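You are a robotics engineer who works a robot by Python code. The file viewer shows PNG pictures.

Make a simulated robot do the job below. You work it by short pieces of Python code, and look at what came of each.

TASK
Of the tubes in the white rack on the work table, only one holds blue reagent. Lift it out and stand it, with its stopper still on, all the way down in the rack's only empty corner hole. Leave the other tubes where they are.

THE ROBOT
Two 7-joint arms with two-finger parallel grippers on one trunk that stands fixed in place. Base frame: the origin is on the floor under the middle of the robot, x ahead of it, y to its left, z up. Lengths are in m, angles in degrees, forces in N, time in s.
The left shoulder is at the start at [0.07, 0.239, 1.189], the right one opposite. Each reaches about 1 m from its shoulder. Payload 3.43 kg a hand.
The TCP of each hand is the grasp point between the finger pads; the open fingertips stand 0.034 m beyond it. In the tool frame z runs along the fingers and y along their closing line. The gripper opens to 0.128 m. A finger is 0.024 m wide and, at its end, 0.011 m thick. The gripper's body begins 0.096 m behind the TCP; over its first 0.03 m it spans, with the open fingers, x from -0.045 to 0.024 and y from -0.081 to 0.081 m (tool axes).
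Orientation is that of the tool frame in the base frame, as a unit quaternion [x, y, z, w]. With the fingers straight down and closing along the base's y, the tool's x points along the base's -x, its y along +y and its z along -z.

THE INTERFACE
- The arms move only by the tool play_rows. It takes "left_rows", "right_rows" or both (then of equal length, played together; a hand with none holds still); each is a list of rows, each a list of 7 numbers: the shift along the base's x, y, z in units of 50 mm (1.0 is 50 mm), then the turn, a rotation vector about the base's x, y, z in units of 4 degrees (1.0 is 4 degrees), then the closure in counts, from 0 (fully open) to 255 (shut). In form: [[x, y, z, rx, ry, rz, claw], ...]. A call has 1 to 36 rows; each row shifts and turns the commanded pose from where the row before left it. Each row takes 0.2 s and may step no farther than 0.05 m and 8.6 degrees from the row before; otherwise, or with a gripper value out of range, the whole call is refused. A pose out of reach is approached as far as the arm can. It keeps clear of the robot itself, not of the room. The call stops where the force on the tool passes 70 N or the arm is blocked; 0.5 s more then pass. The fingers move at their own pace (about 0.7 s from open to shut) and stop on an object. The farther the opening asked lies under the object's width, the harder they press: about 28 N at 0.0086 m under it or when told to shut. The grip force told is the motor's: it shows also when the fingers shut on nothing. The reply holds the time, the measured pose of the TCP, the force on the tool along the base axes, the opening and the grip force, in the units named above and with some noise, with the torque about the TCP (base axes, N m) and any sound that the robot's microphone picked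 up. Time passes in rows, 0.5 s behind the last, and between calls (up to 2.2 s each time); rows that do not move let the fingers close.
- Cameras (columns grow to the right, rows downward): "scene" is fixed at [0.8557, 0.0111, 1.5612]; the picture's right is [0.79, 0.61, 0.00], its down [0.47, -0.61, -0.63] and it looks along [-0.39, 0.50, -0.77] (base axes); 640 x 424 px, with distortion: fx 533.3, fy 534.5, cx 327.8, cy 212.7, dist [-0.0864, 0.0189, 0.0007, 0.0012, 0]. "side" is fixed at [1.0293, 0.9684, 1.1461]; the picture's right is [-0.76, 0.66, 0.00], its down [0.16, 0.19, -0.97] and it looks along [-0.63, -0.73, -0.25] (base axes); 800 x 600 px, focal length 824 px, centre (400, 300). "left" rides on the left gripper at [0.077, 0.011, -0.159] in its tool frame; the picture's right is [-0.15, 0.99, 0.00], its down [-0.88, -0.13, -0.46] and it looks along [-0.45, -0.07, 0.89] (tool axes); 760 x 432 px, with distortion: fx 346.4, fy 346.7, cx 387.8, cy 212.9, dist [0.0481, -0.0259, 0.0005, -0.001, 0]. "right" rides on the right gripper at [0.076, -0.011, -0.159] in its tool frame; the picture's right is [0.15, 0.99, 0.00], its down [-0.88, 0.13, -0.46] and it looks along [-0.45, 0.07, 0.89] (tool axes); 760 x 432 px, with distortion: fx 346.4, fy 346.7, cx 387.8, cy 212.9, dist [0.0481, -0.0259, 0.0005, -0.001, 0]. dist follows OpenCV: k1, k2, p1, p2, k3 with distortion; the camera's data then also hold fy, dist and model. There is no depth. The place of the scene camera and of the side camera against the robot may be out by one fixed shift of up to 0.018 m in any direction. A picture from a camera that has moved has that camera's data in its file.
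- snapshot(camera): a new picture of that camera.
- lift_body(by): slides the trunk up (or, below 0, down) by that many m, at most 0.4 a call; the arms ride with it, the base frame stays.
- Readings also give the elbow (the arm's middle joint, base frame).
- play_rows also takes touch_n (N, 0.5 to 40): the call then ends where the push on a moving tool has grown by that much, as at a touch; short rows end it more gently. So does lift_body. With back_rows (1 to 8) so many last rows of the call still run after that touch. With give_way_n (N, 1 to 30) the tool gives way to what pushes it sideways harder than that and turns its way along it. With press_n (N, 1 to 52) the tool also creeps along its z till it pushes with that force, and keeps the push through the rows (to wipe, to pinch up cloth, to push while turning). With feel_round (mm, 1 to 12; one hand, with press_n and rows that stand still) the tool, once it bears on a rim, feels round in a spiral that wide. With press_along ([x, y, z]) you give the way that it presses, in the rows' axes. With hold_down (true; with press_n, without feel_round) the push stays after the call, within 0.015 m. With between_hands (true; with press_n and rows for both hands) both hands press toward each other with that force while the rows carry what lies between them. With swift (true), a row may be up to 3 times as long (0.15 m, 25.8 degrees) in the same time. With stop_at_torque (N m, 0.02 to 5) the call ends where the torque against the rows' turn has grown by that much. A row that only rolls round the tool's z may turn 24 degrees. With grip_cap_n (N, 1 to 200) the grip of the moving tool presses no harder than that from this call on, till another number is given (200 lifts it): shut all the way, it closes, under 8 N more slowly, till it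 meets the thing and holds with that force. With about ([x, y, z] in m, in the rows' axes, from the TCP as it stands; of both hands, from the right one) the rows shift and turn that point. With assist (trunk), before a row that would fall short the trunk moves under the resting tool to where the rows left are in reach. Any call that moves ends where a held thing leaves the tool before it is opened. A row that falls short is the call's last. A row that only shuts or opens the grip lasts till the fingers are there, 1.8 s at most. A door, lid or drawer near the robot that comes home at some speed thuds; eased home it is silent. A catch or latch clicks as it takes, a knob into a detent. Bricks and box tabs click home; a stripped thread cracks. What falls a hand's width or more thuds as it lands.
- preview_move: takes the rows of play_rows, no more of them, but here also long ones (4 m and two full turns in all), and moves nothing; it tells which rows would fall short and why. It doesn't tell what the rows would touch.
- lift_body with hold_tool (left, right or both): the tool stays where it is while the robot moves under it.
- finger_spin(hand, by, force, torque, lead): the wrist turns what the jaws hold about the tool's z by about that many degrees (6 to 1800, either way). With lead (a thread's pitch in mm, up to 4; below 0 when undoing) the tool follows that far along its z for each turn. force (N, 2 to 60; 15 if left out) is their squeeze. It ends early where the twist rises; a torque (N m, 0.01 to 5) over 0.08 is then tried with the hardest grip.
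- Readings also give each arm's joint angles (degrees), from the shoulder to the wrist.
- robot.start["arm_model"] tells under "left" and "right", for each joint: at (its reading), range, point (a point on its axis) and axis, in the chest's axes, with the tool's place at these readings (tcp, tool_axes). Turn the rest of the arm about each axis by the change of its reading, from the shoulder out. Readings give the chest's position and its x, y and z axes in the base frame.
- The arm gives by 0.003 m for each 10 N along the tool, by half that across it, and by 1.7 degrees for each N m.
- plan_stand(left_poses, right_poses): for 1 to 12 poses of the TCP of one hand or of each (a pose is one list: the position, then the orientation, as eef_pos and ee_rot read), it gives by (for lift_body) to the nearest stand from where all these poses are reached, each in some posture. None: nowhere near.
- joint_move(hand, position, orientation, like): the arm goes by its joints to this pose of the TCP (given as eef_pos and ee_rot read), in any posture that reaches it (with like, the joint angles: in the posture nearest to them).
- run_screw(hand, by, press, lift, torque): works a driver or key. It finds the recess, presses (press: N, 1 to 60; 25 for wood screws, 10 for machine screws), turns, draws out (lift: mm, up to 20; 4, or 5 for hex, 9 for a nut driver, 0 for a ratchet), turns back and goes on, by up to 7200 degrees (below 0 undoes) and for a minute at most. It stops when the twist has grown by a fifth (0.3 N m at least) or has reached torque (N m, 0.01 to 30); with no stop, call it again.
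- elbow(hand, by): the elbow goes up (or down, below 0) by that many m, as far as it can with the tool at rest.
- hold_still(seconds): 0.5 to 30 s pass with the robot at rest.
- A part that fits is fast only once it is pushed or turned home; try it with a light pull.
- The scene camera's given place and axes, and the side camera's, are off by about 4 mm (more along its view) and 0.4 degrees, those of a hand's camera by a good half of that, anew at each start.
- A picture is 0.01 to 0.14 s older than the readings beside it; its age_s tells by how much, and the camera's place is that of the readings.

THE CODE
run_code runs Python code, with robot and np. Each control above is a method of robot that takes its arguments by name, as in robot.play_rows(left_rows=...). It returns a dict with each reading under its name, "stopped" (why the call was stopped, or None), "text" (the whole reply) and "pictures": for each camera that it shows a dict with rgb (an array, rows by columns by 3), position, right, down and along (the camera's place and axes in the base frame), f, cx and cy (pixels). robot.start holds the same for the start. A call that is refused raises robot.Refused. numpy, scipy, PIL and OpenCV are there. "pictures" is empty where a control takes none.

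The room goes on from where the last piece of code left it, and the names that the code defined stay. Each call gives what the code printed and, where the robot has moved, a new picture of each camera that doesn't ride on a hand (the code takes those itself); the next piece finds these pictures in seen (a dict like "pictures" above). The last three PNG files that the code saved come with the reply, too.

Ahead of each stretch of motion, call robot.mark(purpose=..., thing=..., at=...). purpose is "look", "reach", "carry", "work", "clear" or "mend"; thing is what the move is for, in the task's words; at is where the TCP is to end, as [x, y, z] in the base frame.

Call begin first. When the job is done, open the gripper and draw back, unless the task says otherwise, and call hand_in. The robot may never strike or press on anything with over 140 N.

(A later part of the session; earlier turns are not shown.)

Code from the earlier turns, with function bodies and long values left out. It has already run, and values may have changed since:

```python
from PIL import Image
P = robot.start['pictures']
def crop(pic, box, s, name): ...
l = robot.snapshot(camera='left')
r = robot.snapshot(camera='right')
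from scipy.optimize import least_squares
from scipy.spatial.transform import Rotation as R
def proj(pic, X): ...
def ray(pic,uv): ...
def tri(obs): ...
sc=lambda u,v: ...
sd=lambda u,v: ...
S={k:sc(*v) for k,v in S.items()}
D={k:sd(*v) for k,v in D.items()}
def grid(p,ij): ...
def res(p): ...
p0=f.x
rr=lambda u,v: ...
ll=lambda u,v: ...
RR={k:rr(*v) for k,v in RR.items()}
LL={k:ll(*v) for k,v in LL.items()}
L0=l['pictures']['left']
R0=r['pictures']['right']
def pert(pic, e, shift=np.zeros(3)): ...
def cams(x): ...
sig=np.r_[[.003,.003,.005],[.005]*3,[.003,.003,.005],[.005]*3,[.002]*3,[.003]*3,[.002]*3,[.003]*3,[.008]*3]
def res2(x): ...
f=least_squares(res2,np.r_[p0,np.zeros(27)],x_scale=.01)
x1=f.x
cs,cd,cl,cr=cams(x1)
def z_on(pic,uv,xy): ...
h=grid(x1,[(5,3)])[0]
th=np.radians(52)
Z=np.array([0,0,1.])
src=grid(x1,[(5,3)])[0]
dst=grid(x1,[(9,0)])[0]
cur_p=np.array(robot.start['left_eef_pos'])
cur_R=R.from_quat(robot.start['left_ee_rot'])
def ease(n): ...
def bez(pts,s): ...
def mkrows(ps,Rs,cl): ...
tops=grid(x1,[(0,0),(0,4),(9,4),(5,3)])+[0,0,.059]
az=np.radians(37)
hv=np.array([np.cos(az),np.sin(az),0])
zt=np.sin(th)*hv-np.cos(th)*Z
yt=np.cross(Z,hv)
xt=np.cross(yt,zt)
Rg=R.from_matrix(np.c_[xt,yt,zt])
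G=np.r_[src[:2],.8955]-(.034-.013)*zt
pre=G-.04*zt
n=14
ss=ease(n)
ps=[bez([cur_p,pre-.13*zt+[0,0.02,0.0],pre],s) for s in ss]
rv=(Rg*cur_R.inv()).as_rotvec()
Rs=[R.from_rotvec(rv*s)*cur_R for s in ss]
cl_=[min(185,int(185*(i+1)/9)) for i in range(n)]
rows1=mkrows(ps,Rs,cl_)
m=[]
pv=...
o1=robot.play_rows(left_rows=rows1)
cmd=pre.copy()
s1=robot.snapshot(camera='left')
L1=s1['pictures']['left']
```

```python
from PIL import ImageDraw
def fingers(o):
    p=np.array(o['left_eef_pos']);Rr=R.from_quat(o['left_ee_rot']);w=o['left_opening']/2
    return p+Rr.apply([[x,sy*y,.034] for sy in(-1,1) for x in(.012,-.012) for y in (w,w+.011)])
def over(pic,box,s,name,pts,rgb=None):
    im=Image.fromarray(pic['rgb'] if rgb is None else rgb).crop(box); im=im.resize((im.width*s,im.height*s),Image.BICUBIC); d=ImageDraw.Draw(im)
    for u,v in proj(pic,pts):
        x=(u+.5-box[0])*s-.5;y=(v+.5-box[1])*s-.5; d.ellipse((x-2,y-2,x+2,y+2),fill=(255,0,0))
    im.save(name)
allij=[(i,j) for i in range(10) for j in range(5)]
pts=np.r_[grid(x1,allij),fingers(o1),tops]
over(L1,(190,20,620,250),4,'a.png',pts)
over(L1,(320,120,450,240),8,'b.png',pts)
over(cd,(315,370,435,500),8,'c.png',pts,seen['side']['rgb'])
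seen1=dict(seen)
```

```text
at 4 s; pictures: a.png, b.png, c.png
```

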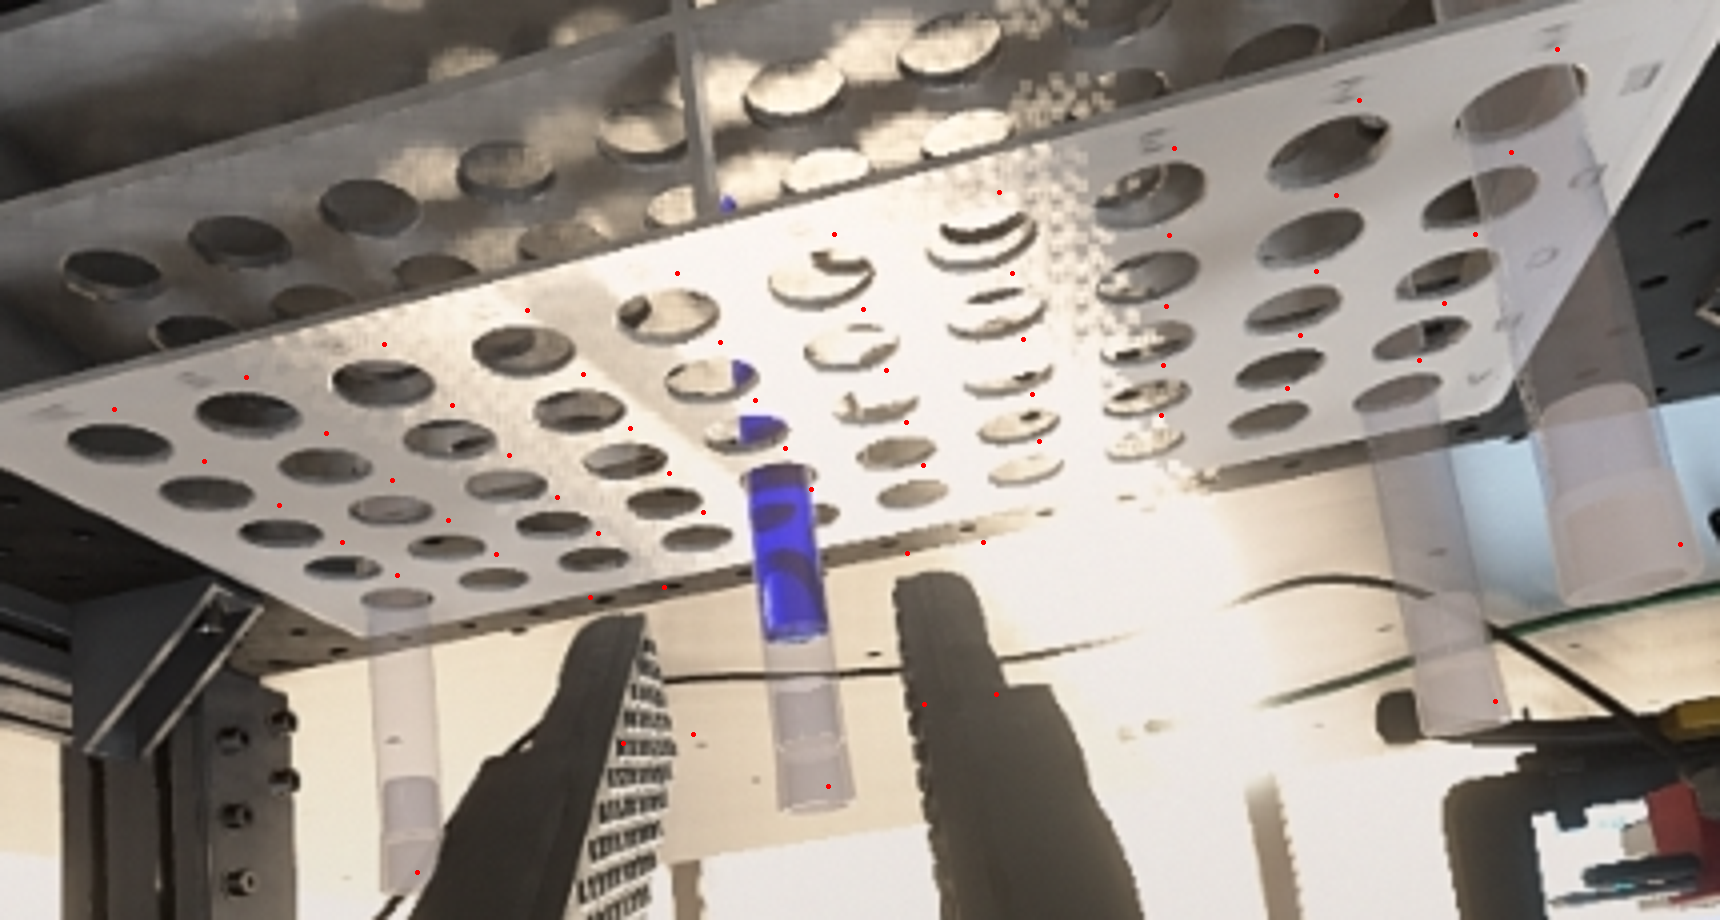

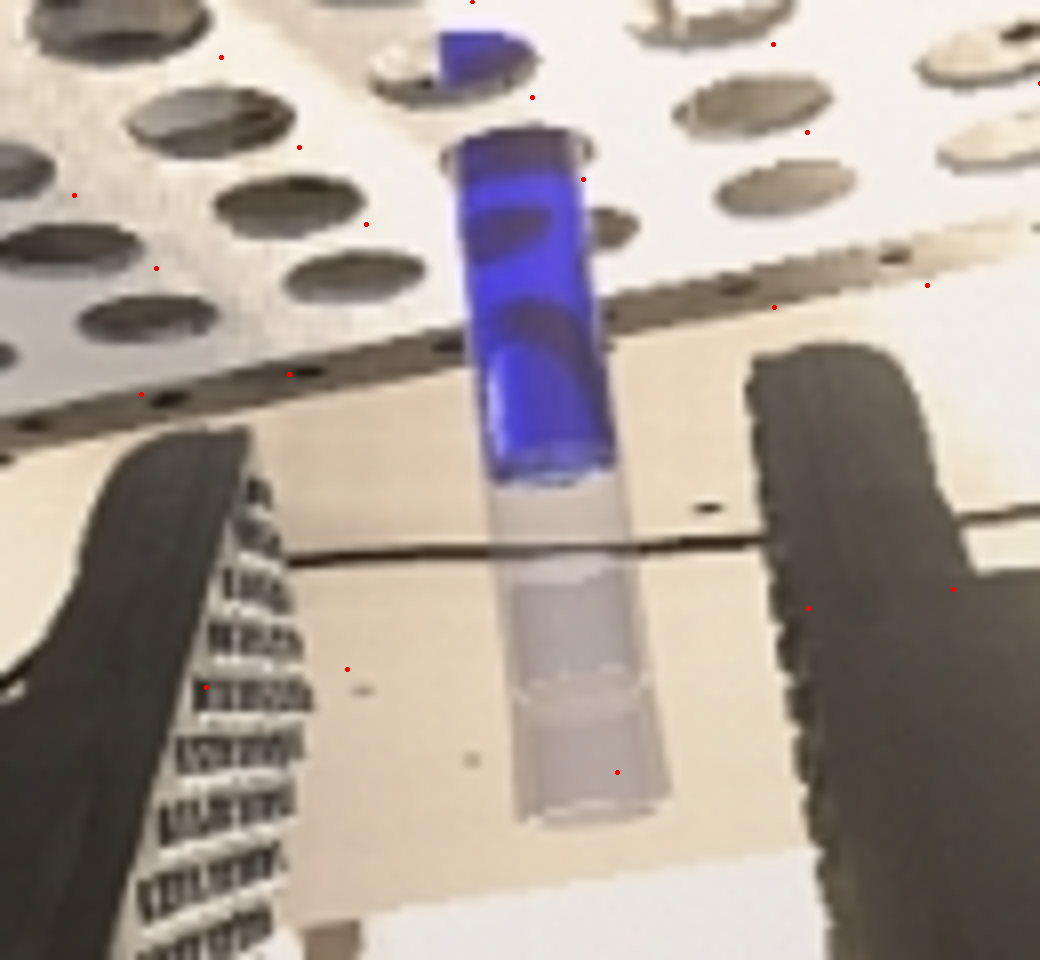

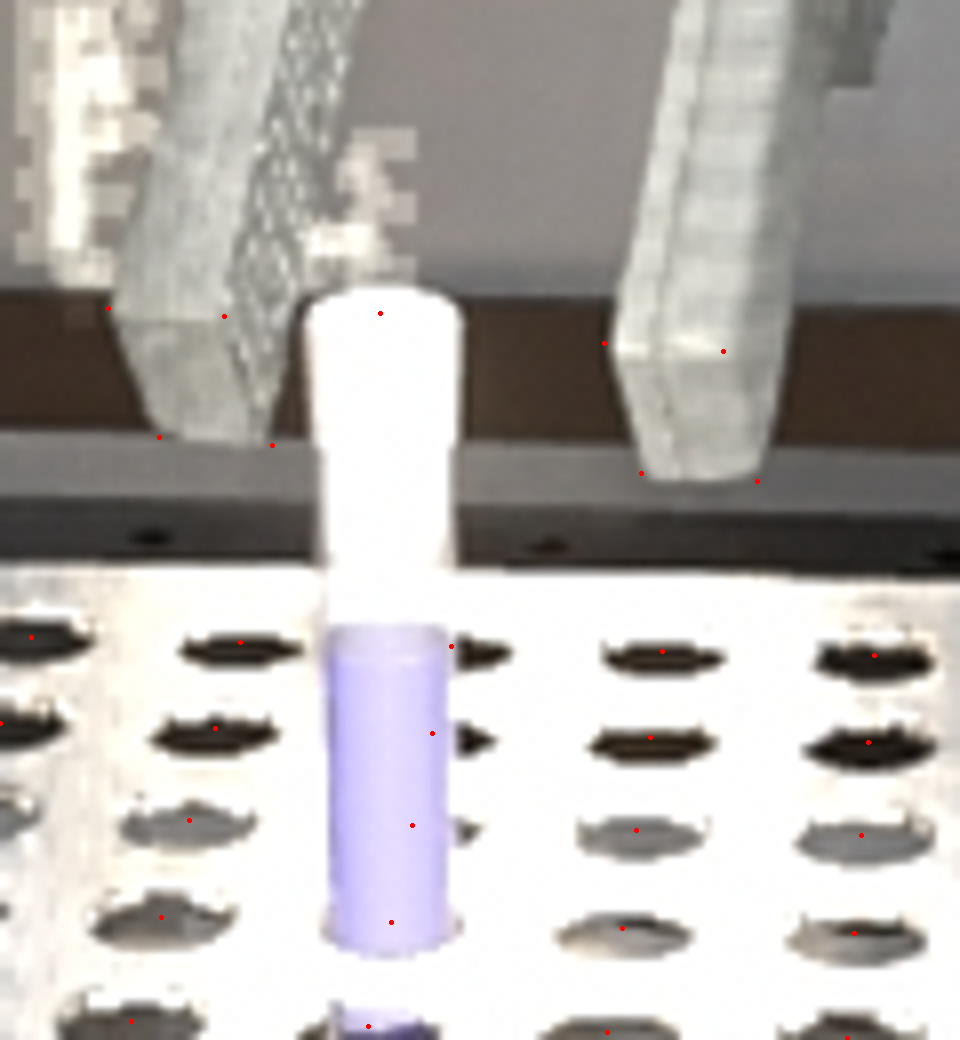

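```python
def cv(box,s): return lambda u,v:(box[0]+(u+.5)/s-.5,box[1]+(v+.5)/s-.5)
a_=cv((190,20),4); b_=cv((320,120),8); c_=cv((315,370),8)
H1={(9,0):(120,443),(8,0):(248,414),(7,0):(383,383),(6,0):(523,350),(5,0):(668,315),(4,0):(821,278),(3,0):(981,237),(2,0):(1150,195),(1,0):(1330,150),(0,0):(1521,102),(9,1):(207,493),(8,1):(325,466),(7,1):(450,439),(6,1):(579,410),(5,1):(712,380),(9,2):(281,533),(9,3):(343,568),(9,4):(397,598),(8,4):(493,579),(7,4):(594,559),(6,4):(697,538),(6,3):(664,503),(4,3):(896,452),(4,4):(913,493),(1,1):(1311,238),(1,2):(1293,309),(1,3):(1280,369),(1,4):(1269,420),(0,4):(1398,393),(0,3):(1421,339),(0,2):(1447,275),(0,1):(1480,197)}
H1={k:a_(*v) for k,v in H1.items()}
F1=fingers(o1)
# inner corners: idx0 (-y,+x) idx2 (-y,-x) idx4 (+y,+x) idx6(+y,-x)
FL={0:b_(250,428),2:b_(312,708),4:b_(746,360)}
FD={0:c_(268,443),2:c_(228,322),4:c_(645,474),6:c_(609,349)}
sig2=sig.copy(); sig2[12:24]=np.tile([.003]*3+[.007]*3,2)
def res3(x):
    out=[]; C=cams(x); c1=pert(pert(L1,x[18:24]),x[33:39])
    C=list(C); C[2]=pert(C[2],x[39:45])
    for c,O in zip(C+[c1],(S,D,LL,RR,H1)):
        out.append((proj(c,grid(x,list(O)))-np.array(list(O.values()))).ravel()/.35)
    out.append((proj(c1,F1[list(FL)])-np.array(list(FL.values()))).ravel()/.9)
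    out.append((proj(C[1],F1[list(FD)])-np.array(list(FD.values()))).ravel()/.7)
    return np.r_[np.concatenate(out),x[6:33]/sig2,x[33:45]/np.tile([.0004]*3+[.001]*3,2)]
f=least_squares(res3,np.r_[x1,np.zeros(12)],x_scale=.01); x2=f.x
print(x2[:6],np.degrees(x2[3]));print(x2[6:30].reshape(4,6),x2[30:]);print(np.abs(f.fun).max(),f.fun.std())
print(np.sqrt(np.diag(np.linalg.inv(f.jac.T@f.jac)))[:6])
src2,dst2=grid(x2,[(5,3),(9,0)]);print(src2,dst2,(src2-src)@hv,(src2-src)@yt, dst2-src2,dst-src, x2[4:6]*1000)
print('meas-cmd',np.array(o1['left_eef_pos'])-cmd, np.degrees((R.from_quat(o1['left_ee_rot'])*Rg.inv()).as_rotvec()))
cs,cd,cl,cr=cams(x2); c1=pert(pert(L1,x2[18:24]),x2[33:39])
print('top',tri([(c1,b_(593,811)),(cd,c_(384,312)),(cs,sc(547,424))]))
print('liq',tri([(c1,b_(552,462)),(cd,c_(388,645))]))
pts=np.r_[grid(x2,allij),F1,grid(x2,[(0,0),(0,4),(9,4),(5,3)])+[0,0,.059]]
over(cs,(385,180,485,300),8,'a.png',pts,seen1['scene']['rgb'])
over(c1,(320,120,450,240),8,'b.png',pts)
```

```text
[ 0.5827  0.5787  0.872  -0.7772  0.021   0.0196] -44.53141259804957
[[ 0.0012  0.      0.0037 -0.0049  0.003   0.001 ]
 [-0.0007 -0.0015 -0.0012 -0.0019  0.0032  0.0053]
 [ 0.0025 -0.002  -0.0033  0.0033 -0.0021 -0.0001]
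 [-0.0004  0.0014 -0.001  -0.0075 -0.0017  0.0021]] [ 0.0069  0.0071  0.004   0.0002 -0.0001 -0.0001  0.0002  0.0004 -0.     -0.0002  0.0001  0.0001 -0.0002 -0.0005  0.    ]
1.6635080806083933 0.4406337078990708
[0.0004 0.0004 0.0003 0.0019 0.0001 0.0001]
[0.6988 0.5469 0.872 ] [0.7176 0.4461 0.872 ] 0.0017925604085263253 0.0005085932787248836 [ 0.0188 -0.1008  0.    ] [ 0.0188 -0.1006  0.    ] [21.0231 19.58  ]
meas-cmd [-0.0006 -0.002   0.0009] [0.3225 0.1675 0.0447]
top (array([0.6988, 0.5467, 0.9308]), [np.float64(0.0003776391262670428), np.float64(0.0005560126868259425), np.float64(0.00036456333215205265)])
liq (array([0.6992, 0.5473, 0.8997]), [np.float64(0.0001915785050945834), np.float64(0.00019157850509460858)])
at 4 s; pictures: a.png, b.png
```

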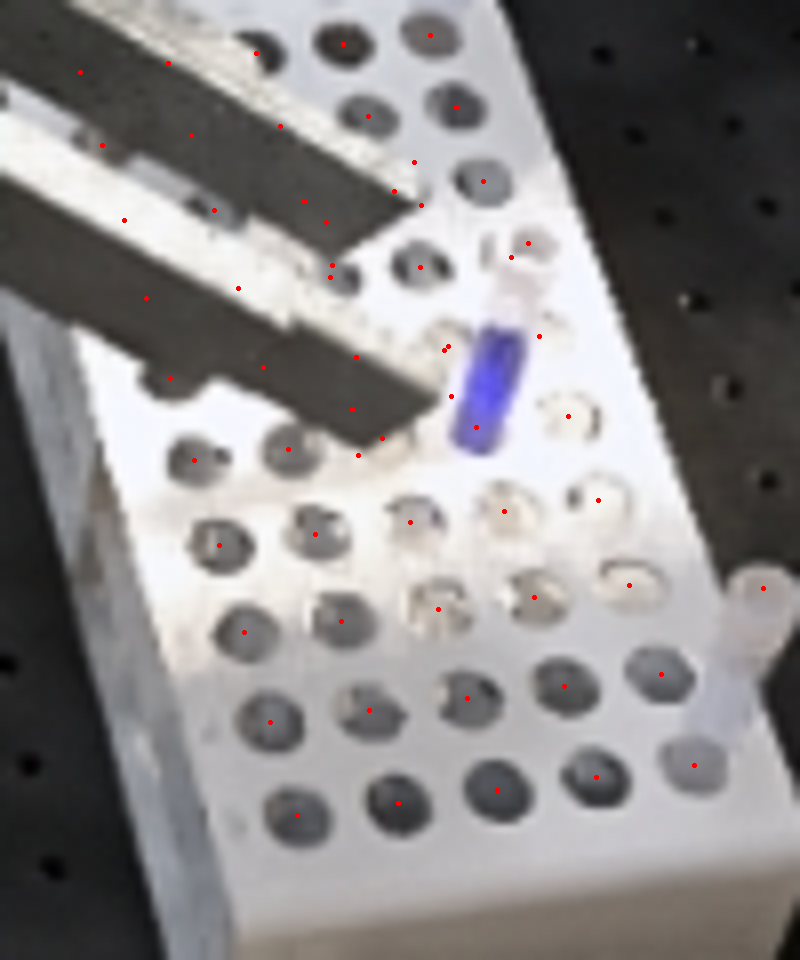

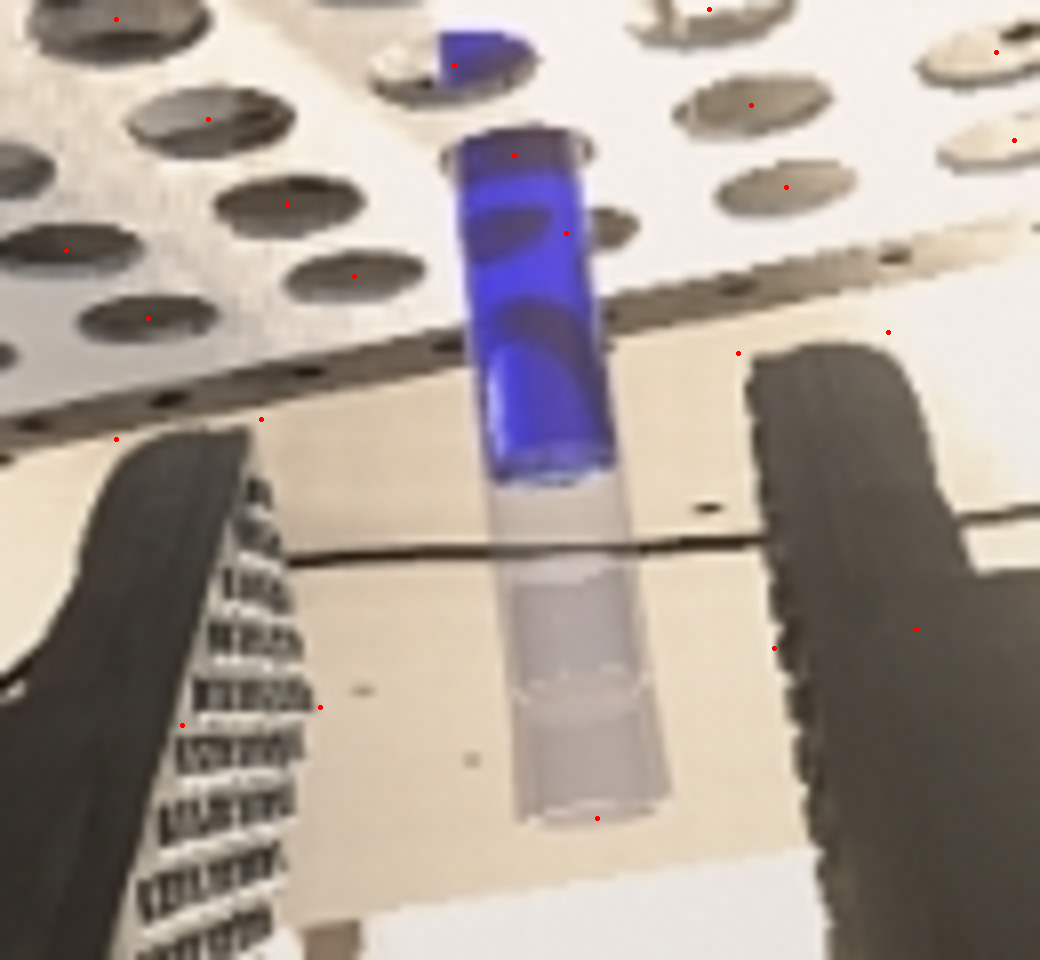

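```python
src,dst=src2,dst2
G=np.r_[src[:2],.8960]-(.034-.013)*zt
def line(d,n,c0,c1=None,rv=np.zeros(3)):
    c1=c0 if c1 is None else c1
    ds=np.diff(ease(n))
    return [list(map(float,np.r_[np.array(d)*s/.05,np.array(rv)*s/4,round(c0+(c1-c0)*(i+1)/n)])) for i,s in enumerate(ds)]
d=G-np.array(o1['left_eef_pos']); cmd=cmd+d
o2=robot.play_rows(left_rows=line(d,6,185,205)); print(o2['text'])
def status(o,T):
    e=np.array(o['left_eef_pos'])-T
    print('err hv,yt,z mm',1000*np.array([e@hv,e@yt,e[2]]),'meas-cmd',1000*(np.array(o['left_eef_pos'])-cmd),'rot',np.degrees((R.from_quat(o['left_ee_rot'])*Rg.inv()).as_rotvec()),'F',o['left_force'],o['left_opening'],o['left_gripper_force'],o['stopped'])
status(o2,G)
def look(o,extra=None,boxes=((320,120,450,250),(315,370,435,510),(400,180,500,300))):
    a=robot.snapshot(camera='left')['pictures']['left']; b=robot.snapshot(camera='side')['pictures']['side']; c=robot.snapshot(camera='scene')['pictures']['scene']
    A=pert(a,x2[18:24]); B=dict(cd,rgb=b['rgb']); C=dict(cs,rgb=c['rgb'])
    pts=np.r_[grid(x2,allij),fingers(o)]
    if extra is not None: pts=np.r_[pts,extra]
    for pic,box,nm in zip((A,B,C),boxes,'abc'):
        s=max(2,int(1100/max(box[2]-box[0],box[3]-box[1]))); over(pic,box,s,nm+'.png',pts); print(nm,box,s)
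    return A,B,C
V2=look(o2,src+np.outer([.02,.04,.059],Z))
```

```text
time: 5.7
left_eef_pos: [0.6853, 0.5368, 0.91]
left_ee_rot: [-0.285, 0.852, 0.141, 0.416]
left_force: [0.8, 0.0, 0.1]
left_moment: [-0.01, -0.04, 0.03]
left_opening: 0.0246
left_gripper_force: 0.0
left_joint angles: [36.6, 56.2, -36.1, 106.7, 16.6, -83.5, 68.6]
left_elbow: [0.2429, 0.585, 1.0008]
right_eef_pos: [0.5951, 0.0949, 1.083]
right_ee_rot: [0.0, 1.0, -0.001, -0.001]
right_force: [0.2, 0.6, -0.7]
right_moment: [0.0, 0.02, -0.02]
right_opening: 0.128
right_gripper_force: 0.1
right_joint angles: [108.5, 2.6, -96.1, 79.8, -71.0, 88.3, -104.0]
right_elbow: [0.4779, -0.2277, 1.3211]
left joints allow a turn about the tool's z of: [270.0, -210.0]
trunk travel left (down, up): [-0.669, 0.271]
chest position: [0.0049, 0.0019, 1.1869]
chest axes: [[1.0, 0.0, -0.0041], [0.0, 1.0, -0.002], [0.0041, 0.002, 1.0]]
err hv,yt,z mm [-0.3337  0.072   1.0711] meas-cmd [-0.9209 -2.1322  2.0158] rot [0.2097 0.0211 0.0788] F [0.8, 0.0, 0.1] 0.0246 0.0 None
a (320, 120, 450, 250) 8
b (315, 370, 435, 510) 7
c (400, 180, 500, 300) 9
at 6 s; pictures: scene, side, a.png, b.png, c.png
```

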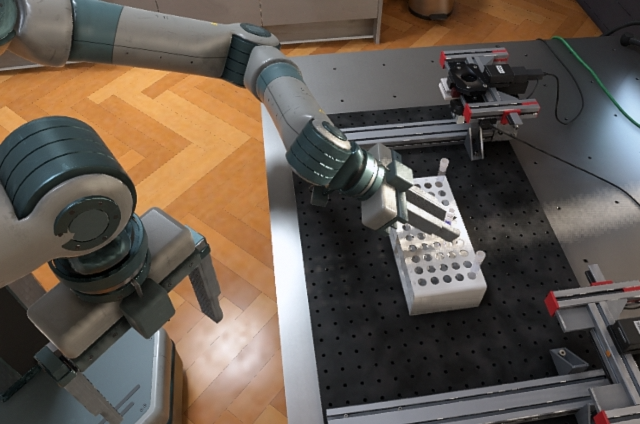

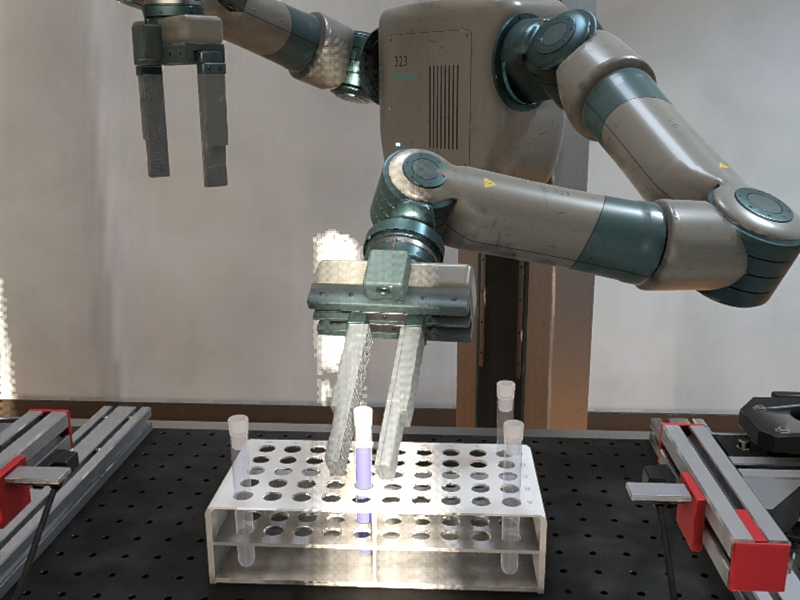

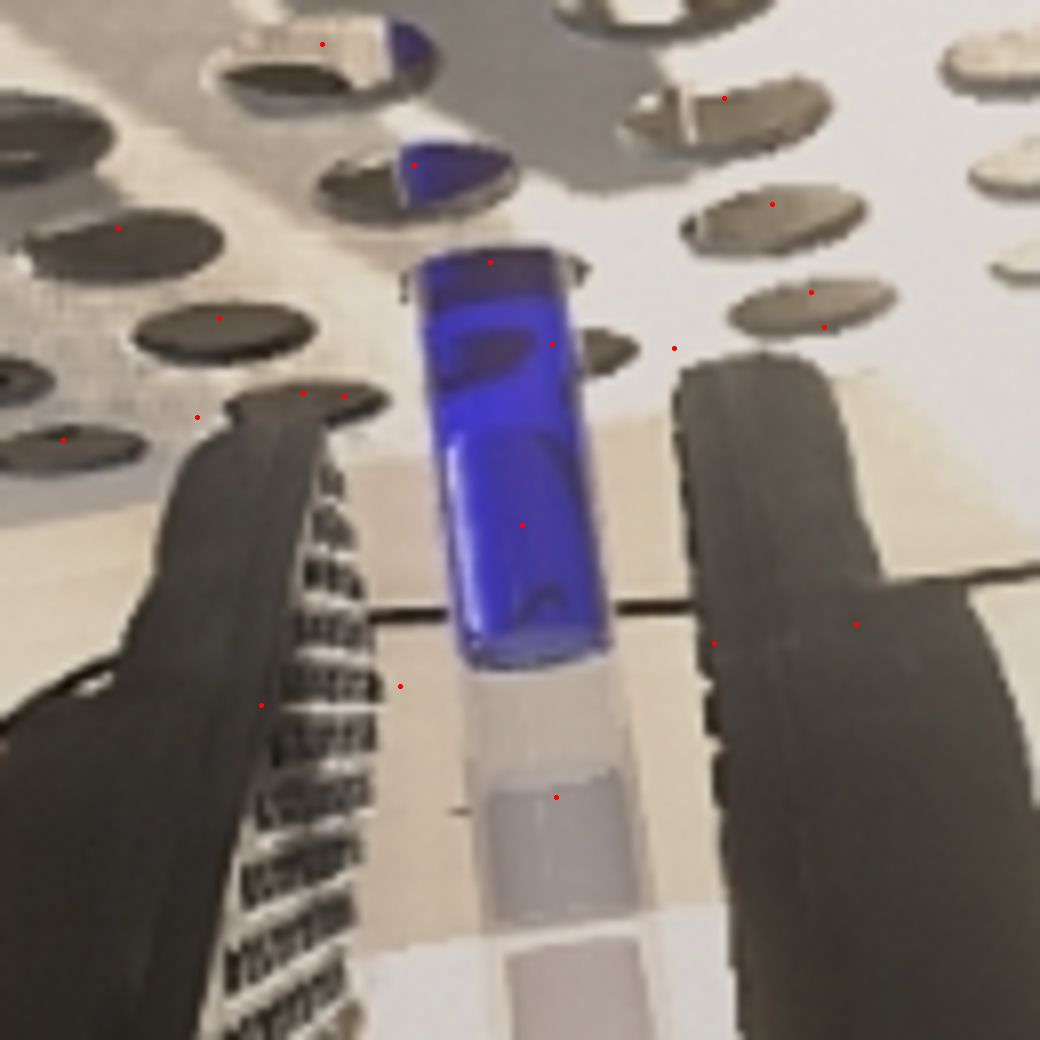

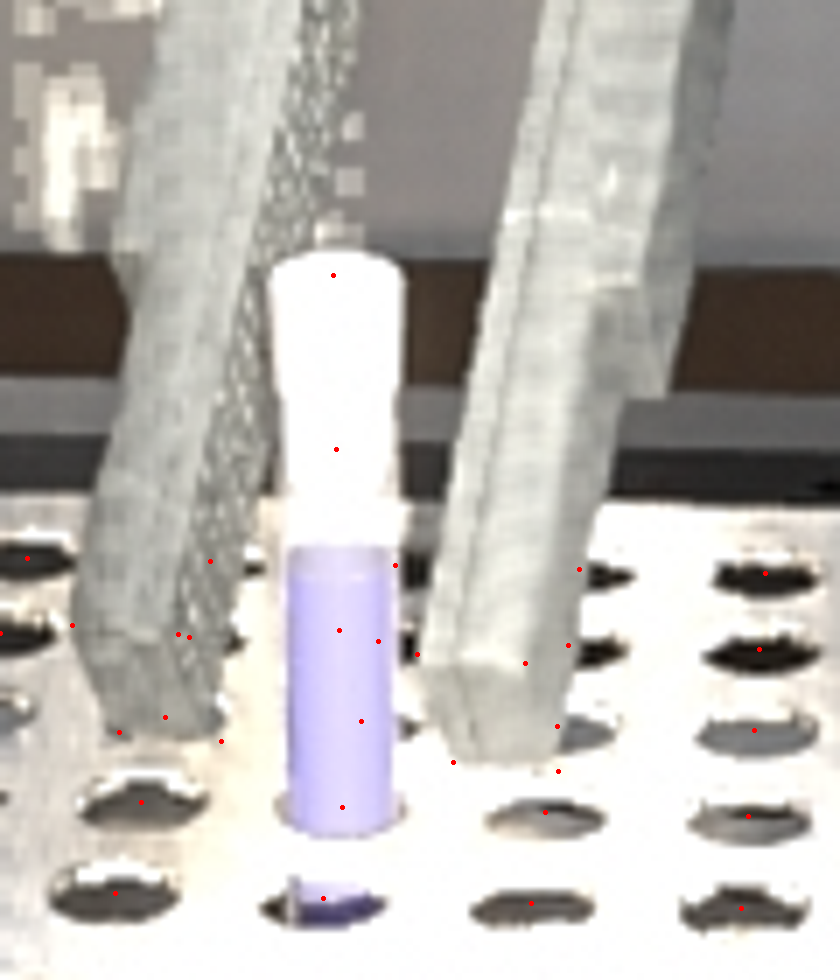

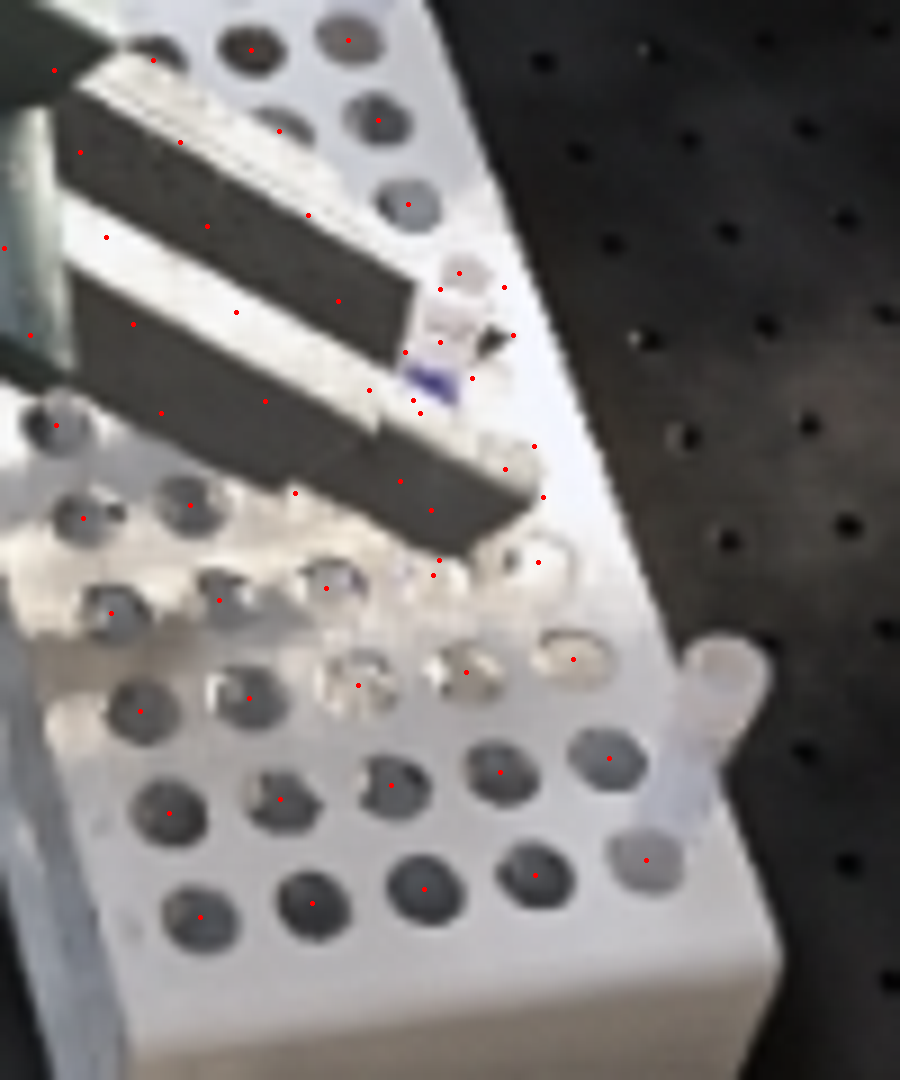

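```python
d=np.array([0,0,-.001]); cmd=cmd+d
o3=robot.play_rows(left_rows=line(d,2,255)+[[0,0,0,0,0,0,255]],grip_cap_n=14)
status(o3,G)
V3=look(o3,src+np.outer([.02,.04,.059],Z),boxes=((310,120,460,270),(315,370,435,570),(400,180,500,300)))
```

```text
err hv,yt,z mm [-0.4935  0.1924  0.5711] meas-cmd [-1.1209 -2.1322  2.5158] rot [0.0308 0.2314 0.0304] F [0.0, -1.2, 2.4] 0.0117 12.5 None
a (310, 120, 460, 270) 7
b (315, 370, 435, 570) 5
c (400, 180, 500, 300) 9
at 7 s; pictures: scene, side, a.png, b.png, c.png
```

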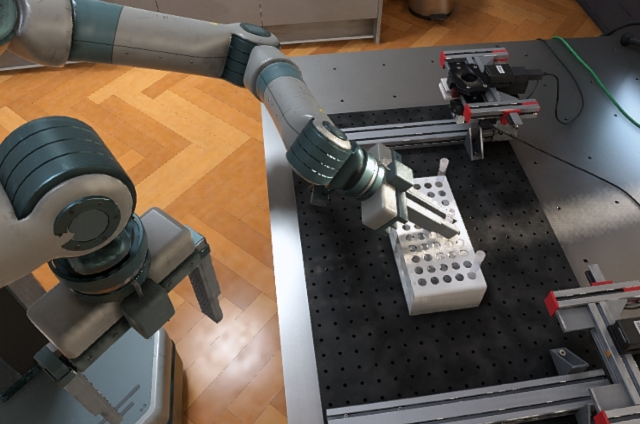

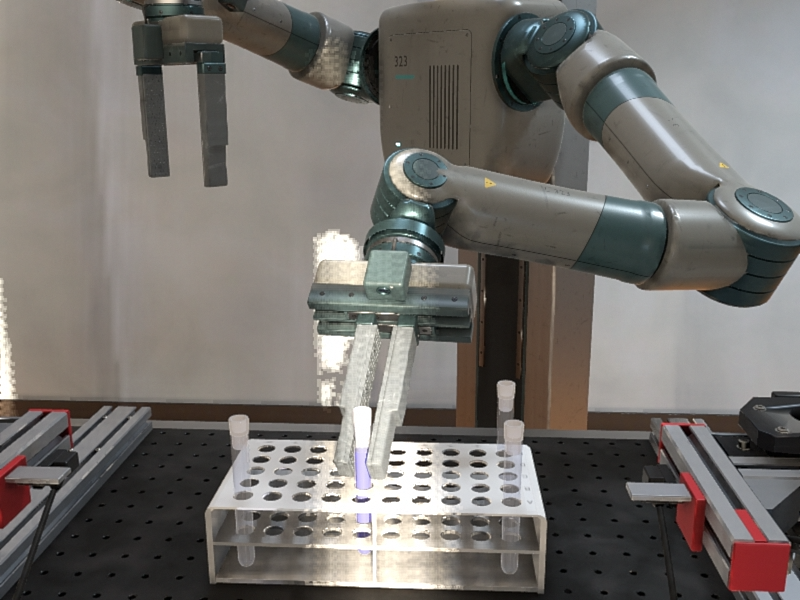

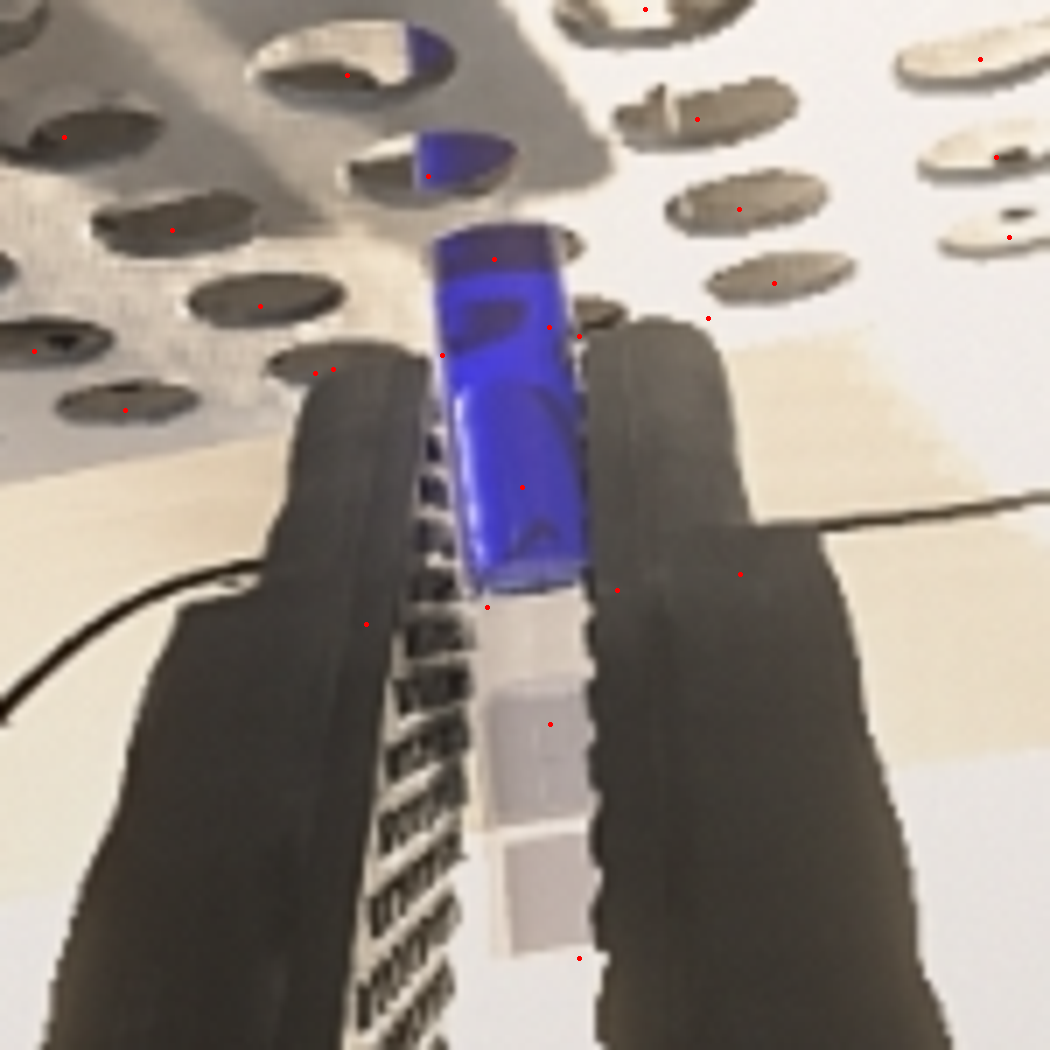

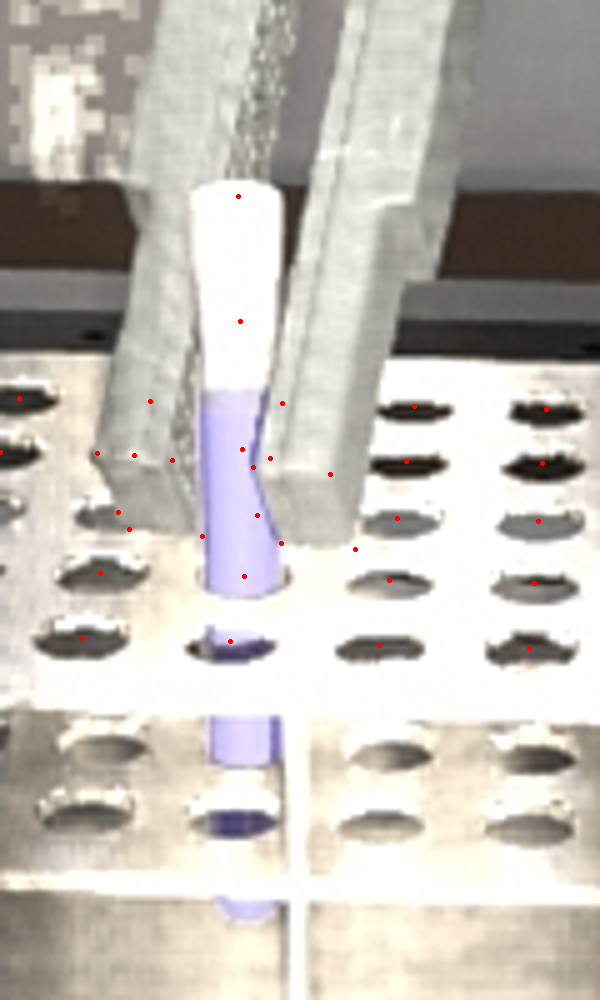

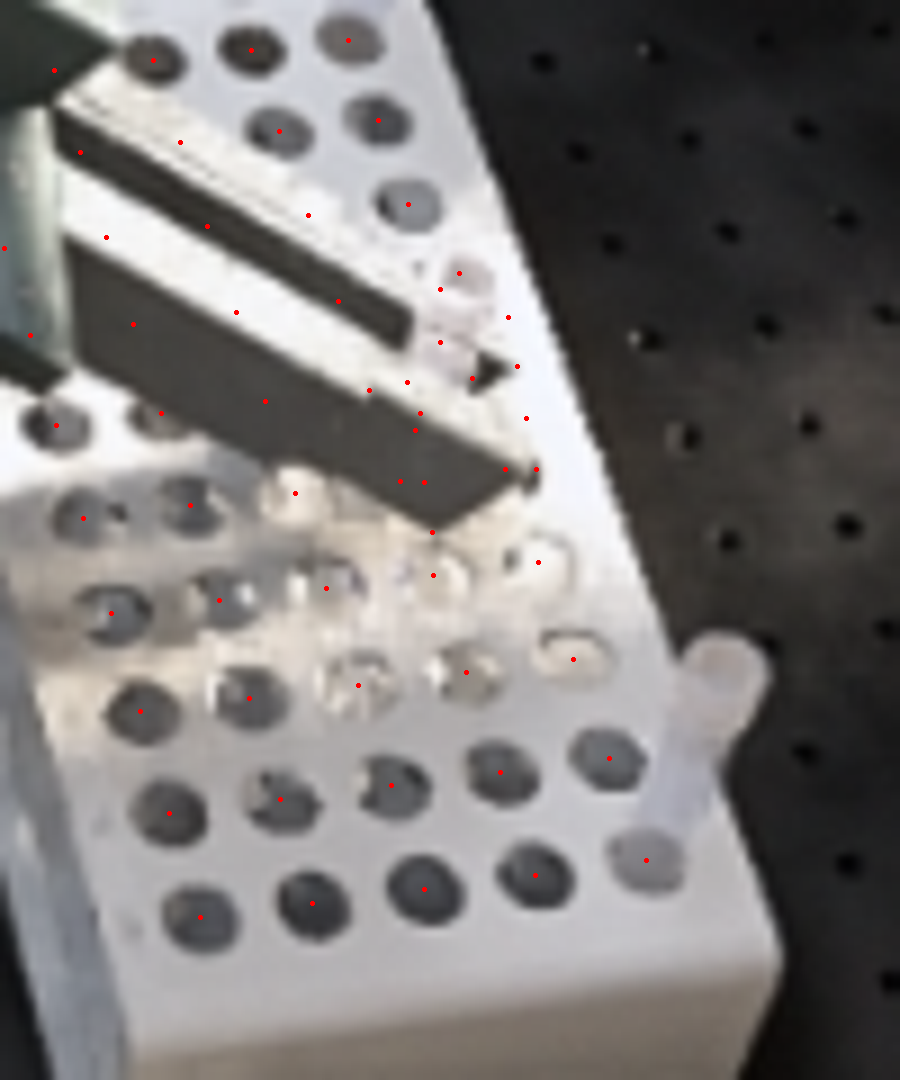

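```python
Gp=np.array(o3['left_eef_pos']); T=G+(dst-src)
robot.mark(purpose='carry',thing='tube with blue reagent',at=[float(v) for v in T])
d=np.array([0,0,.076])+.0004*yt+.0002*hv; cmd=cmd+d
o4=robot.play_rows(left_rows=line(d,11,255))
status(o4,G)
V4=look(o4,src+np.outer([.019,.04,.059],Z),boxes=((290,20,470,270),(300,280,440,520),(400,140,510,300)))
```

```text
err hv,yt,z mm [ 0.4081  0.8903 76.2711] meas-cmd [-0.7399 -1.472   2.2158] rot [-0.0496  0.3132  0.144 ] F [0.6, -0.1, 0.7] 0.0116 11.6 None
a (290, 20, 470, 270) 4
b (300, 280, 440, 520) 4
c (400, 140, 510, 300) 6
at 10 s; pictures: scene, side, a.png, b.png, c.png
```

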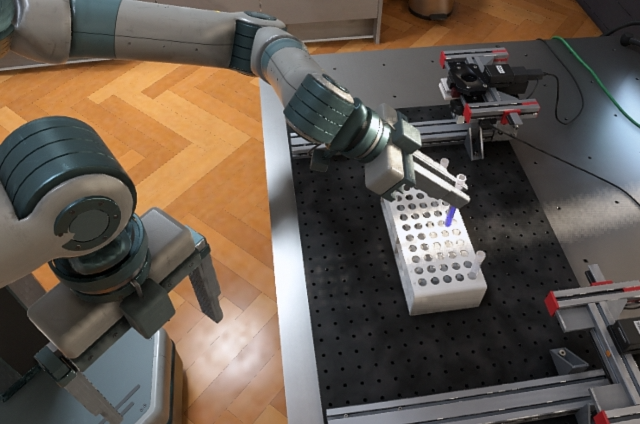

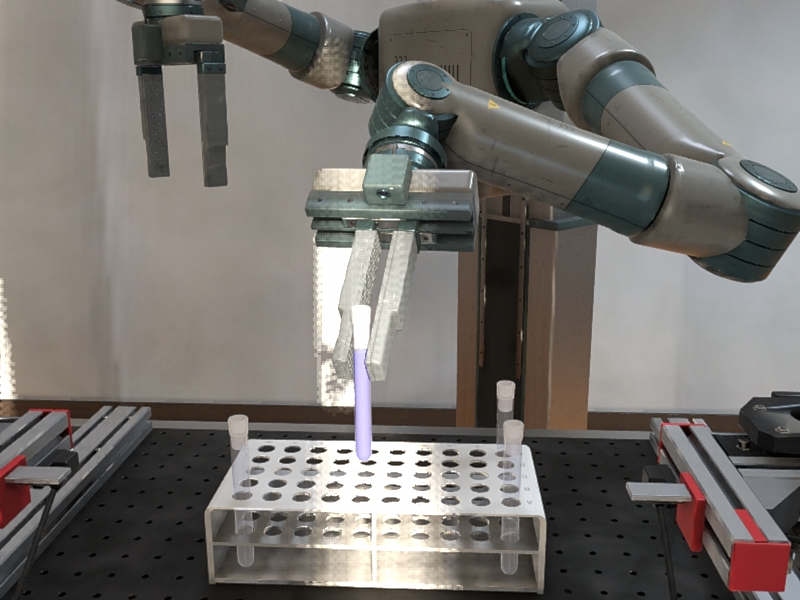

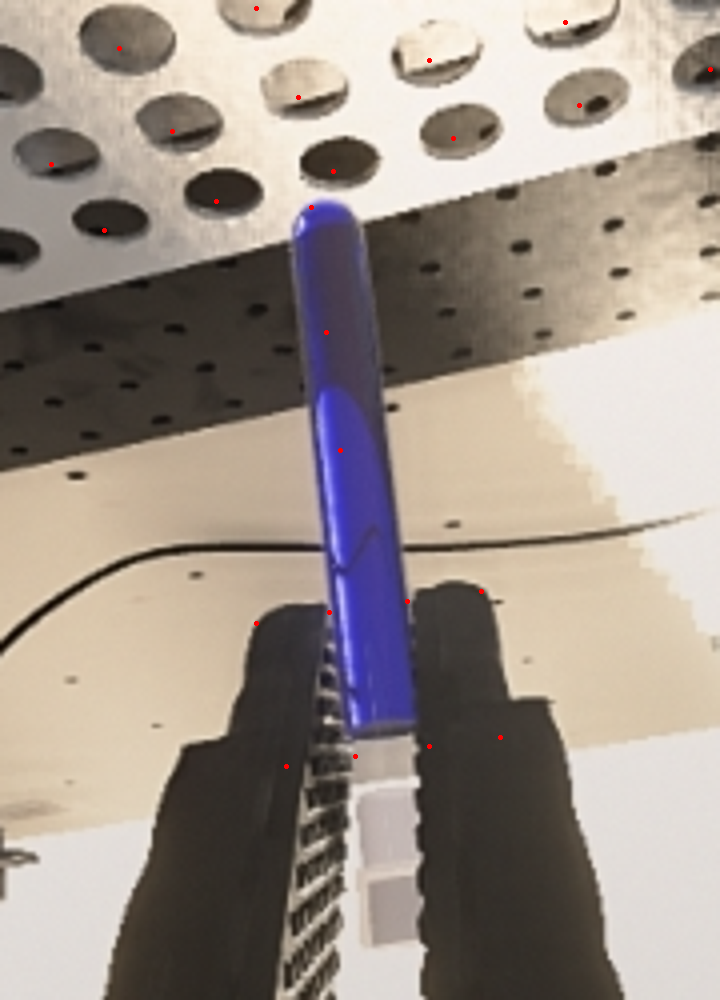

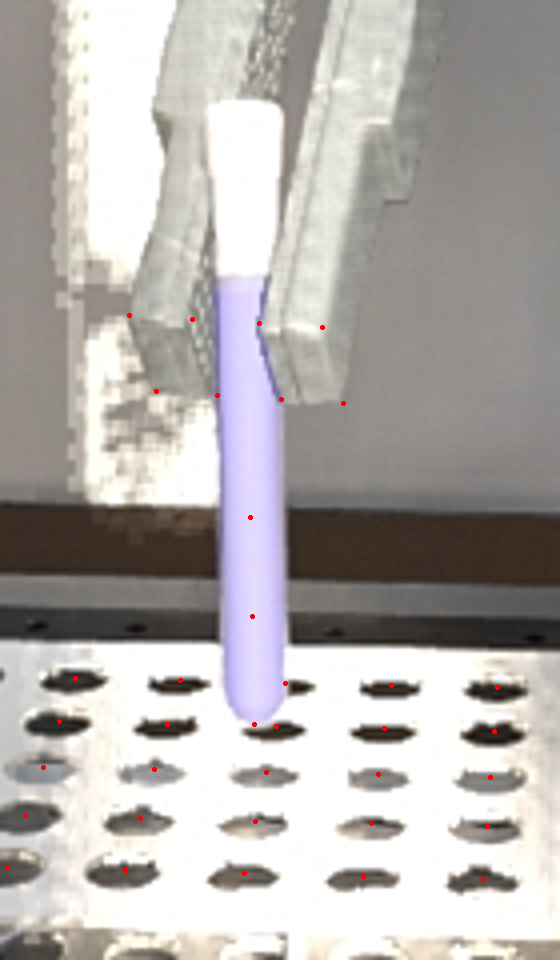

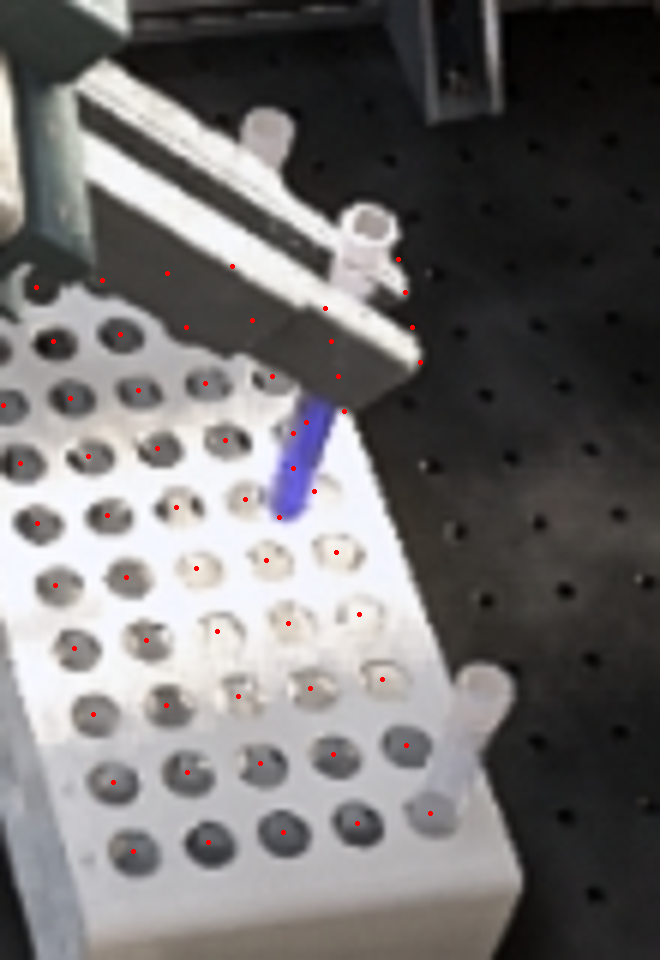

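```python
d=(dst-src)-.0008*yt-.0008*hv+np.array([0,0,-.013])
ss=ease(9); ps=[bez([np.zeros(3),np.r_[d[:2]*.85,0.002],d],s) for s in ss]
cmd=cmd+d
o5=robot.play_rows(left_rows=mkrows(ps,[Rg]*10,[255]*9))
status(o5,T)
V5=look(o5,dst+np.outer([.006,.012,.04,.059,.122],Z),boxes=((300,10,460,190),(220,300,320,480),(390,215,470,305)))
```

```text
err hv,yt,z mm [-2.548  -0.4533 63.0711] meas-cmd [-2.1347 -3.2038  2.0158] rot [0.1771 0.1188 0.0948] F [-0.6, 0.4, 0.5] 0.0116 12.7 None
a (300, 10, 460, 190) 6
b (220, 300, 320, 480) 6
c (390, 215, 470, 305) 12
at 12 s; pictures: scene, side, a.png, b.png, c.png
```

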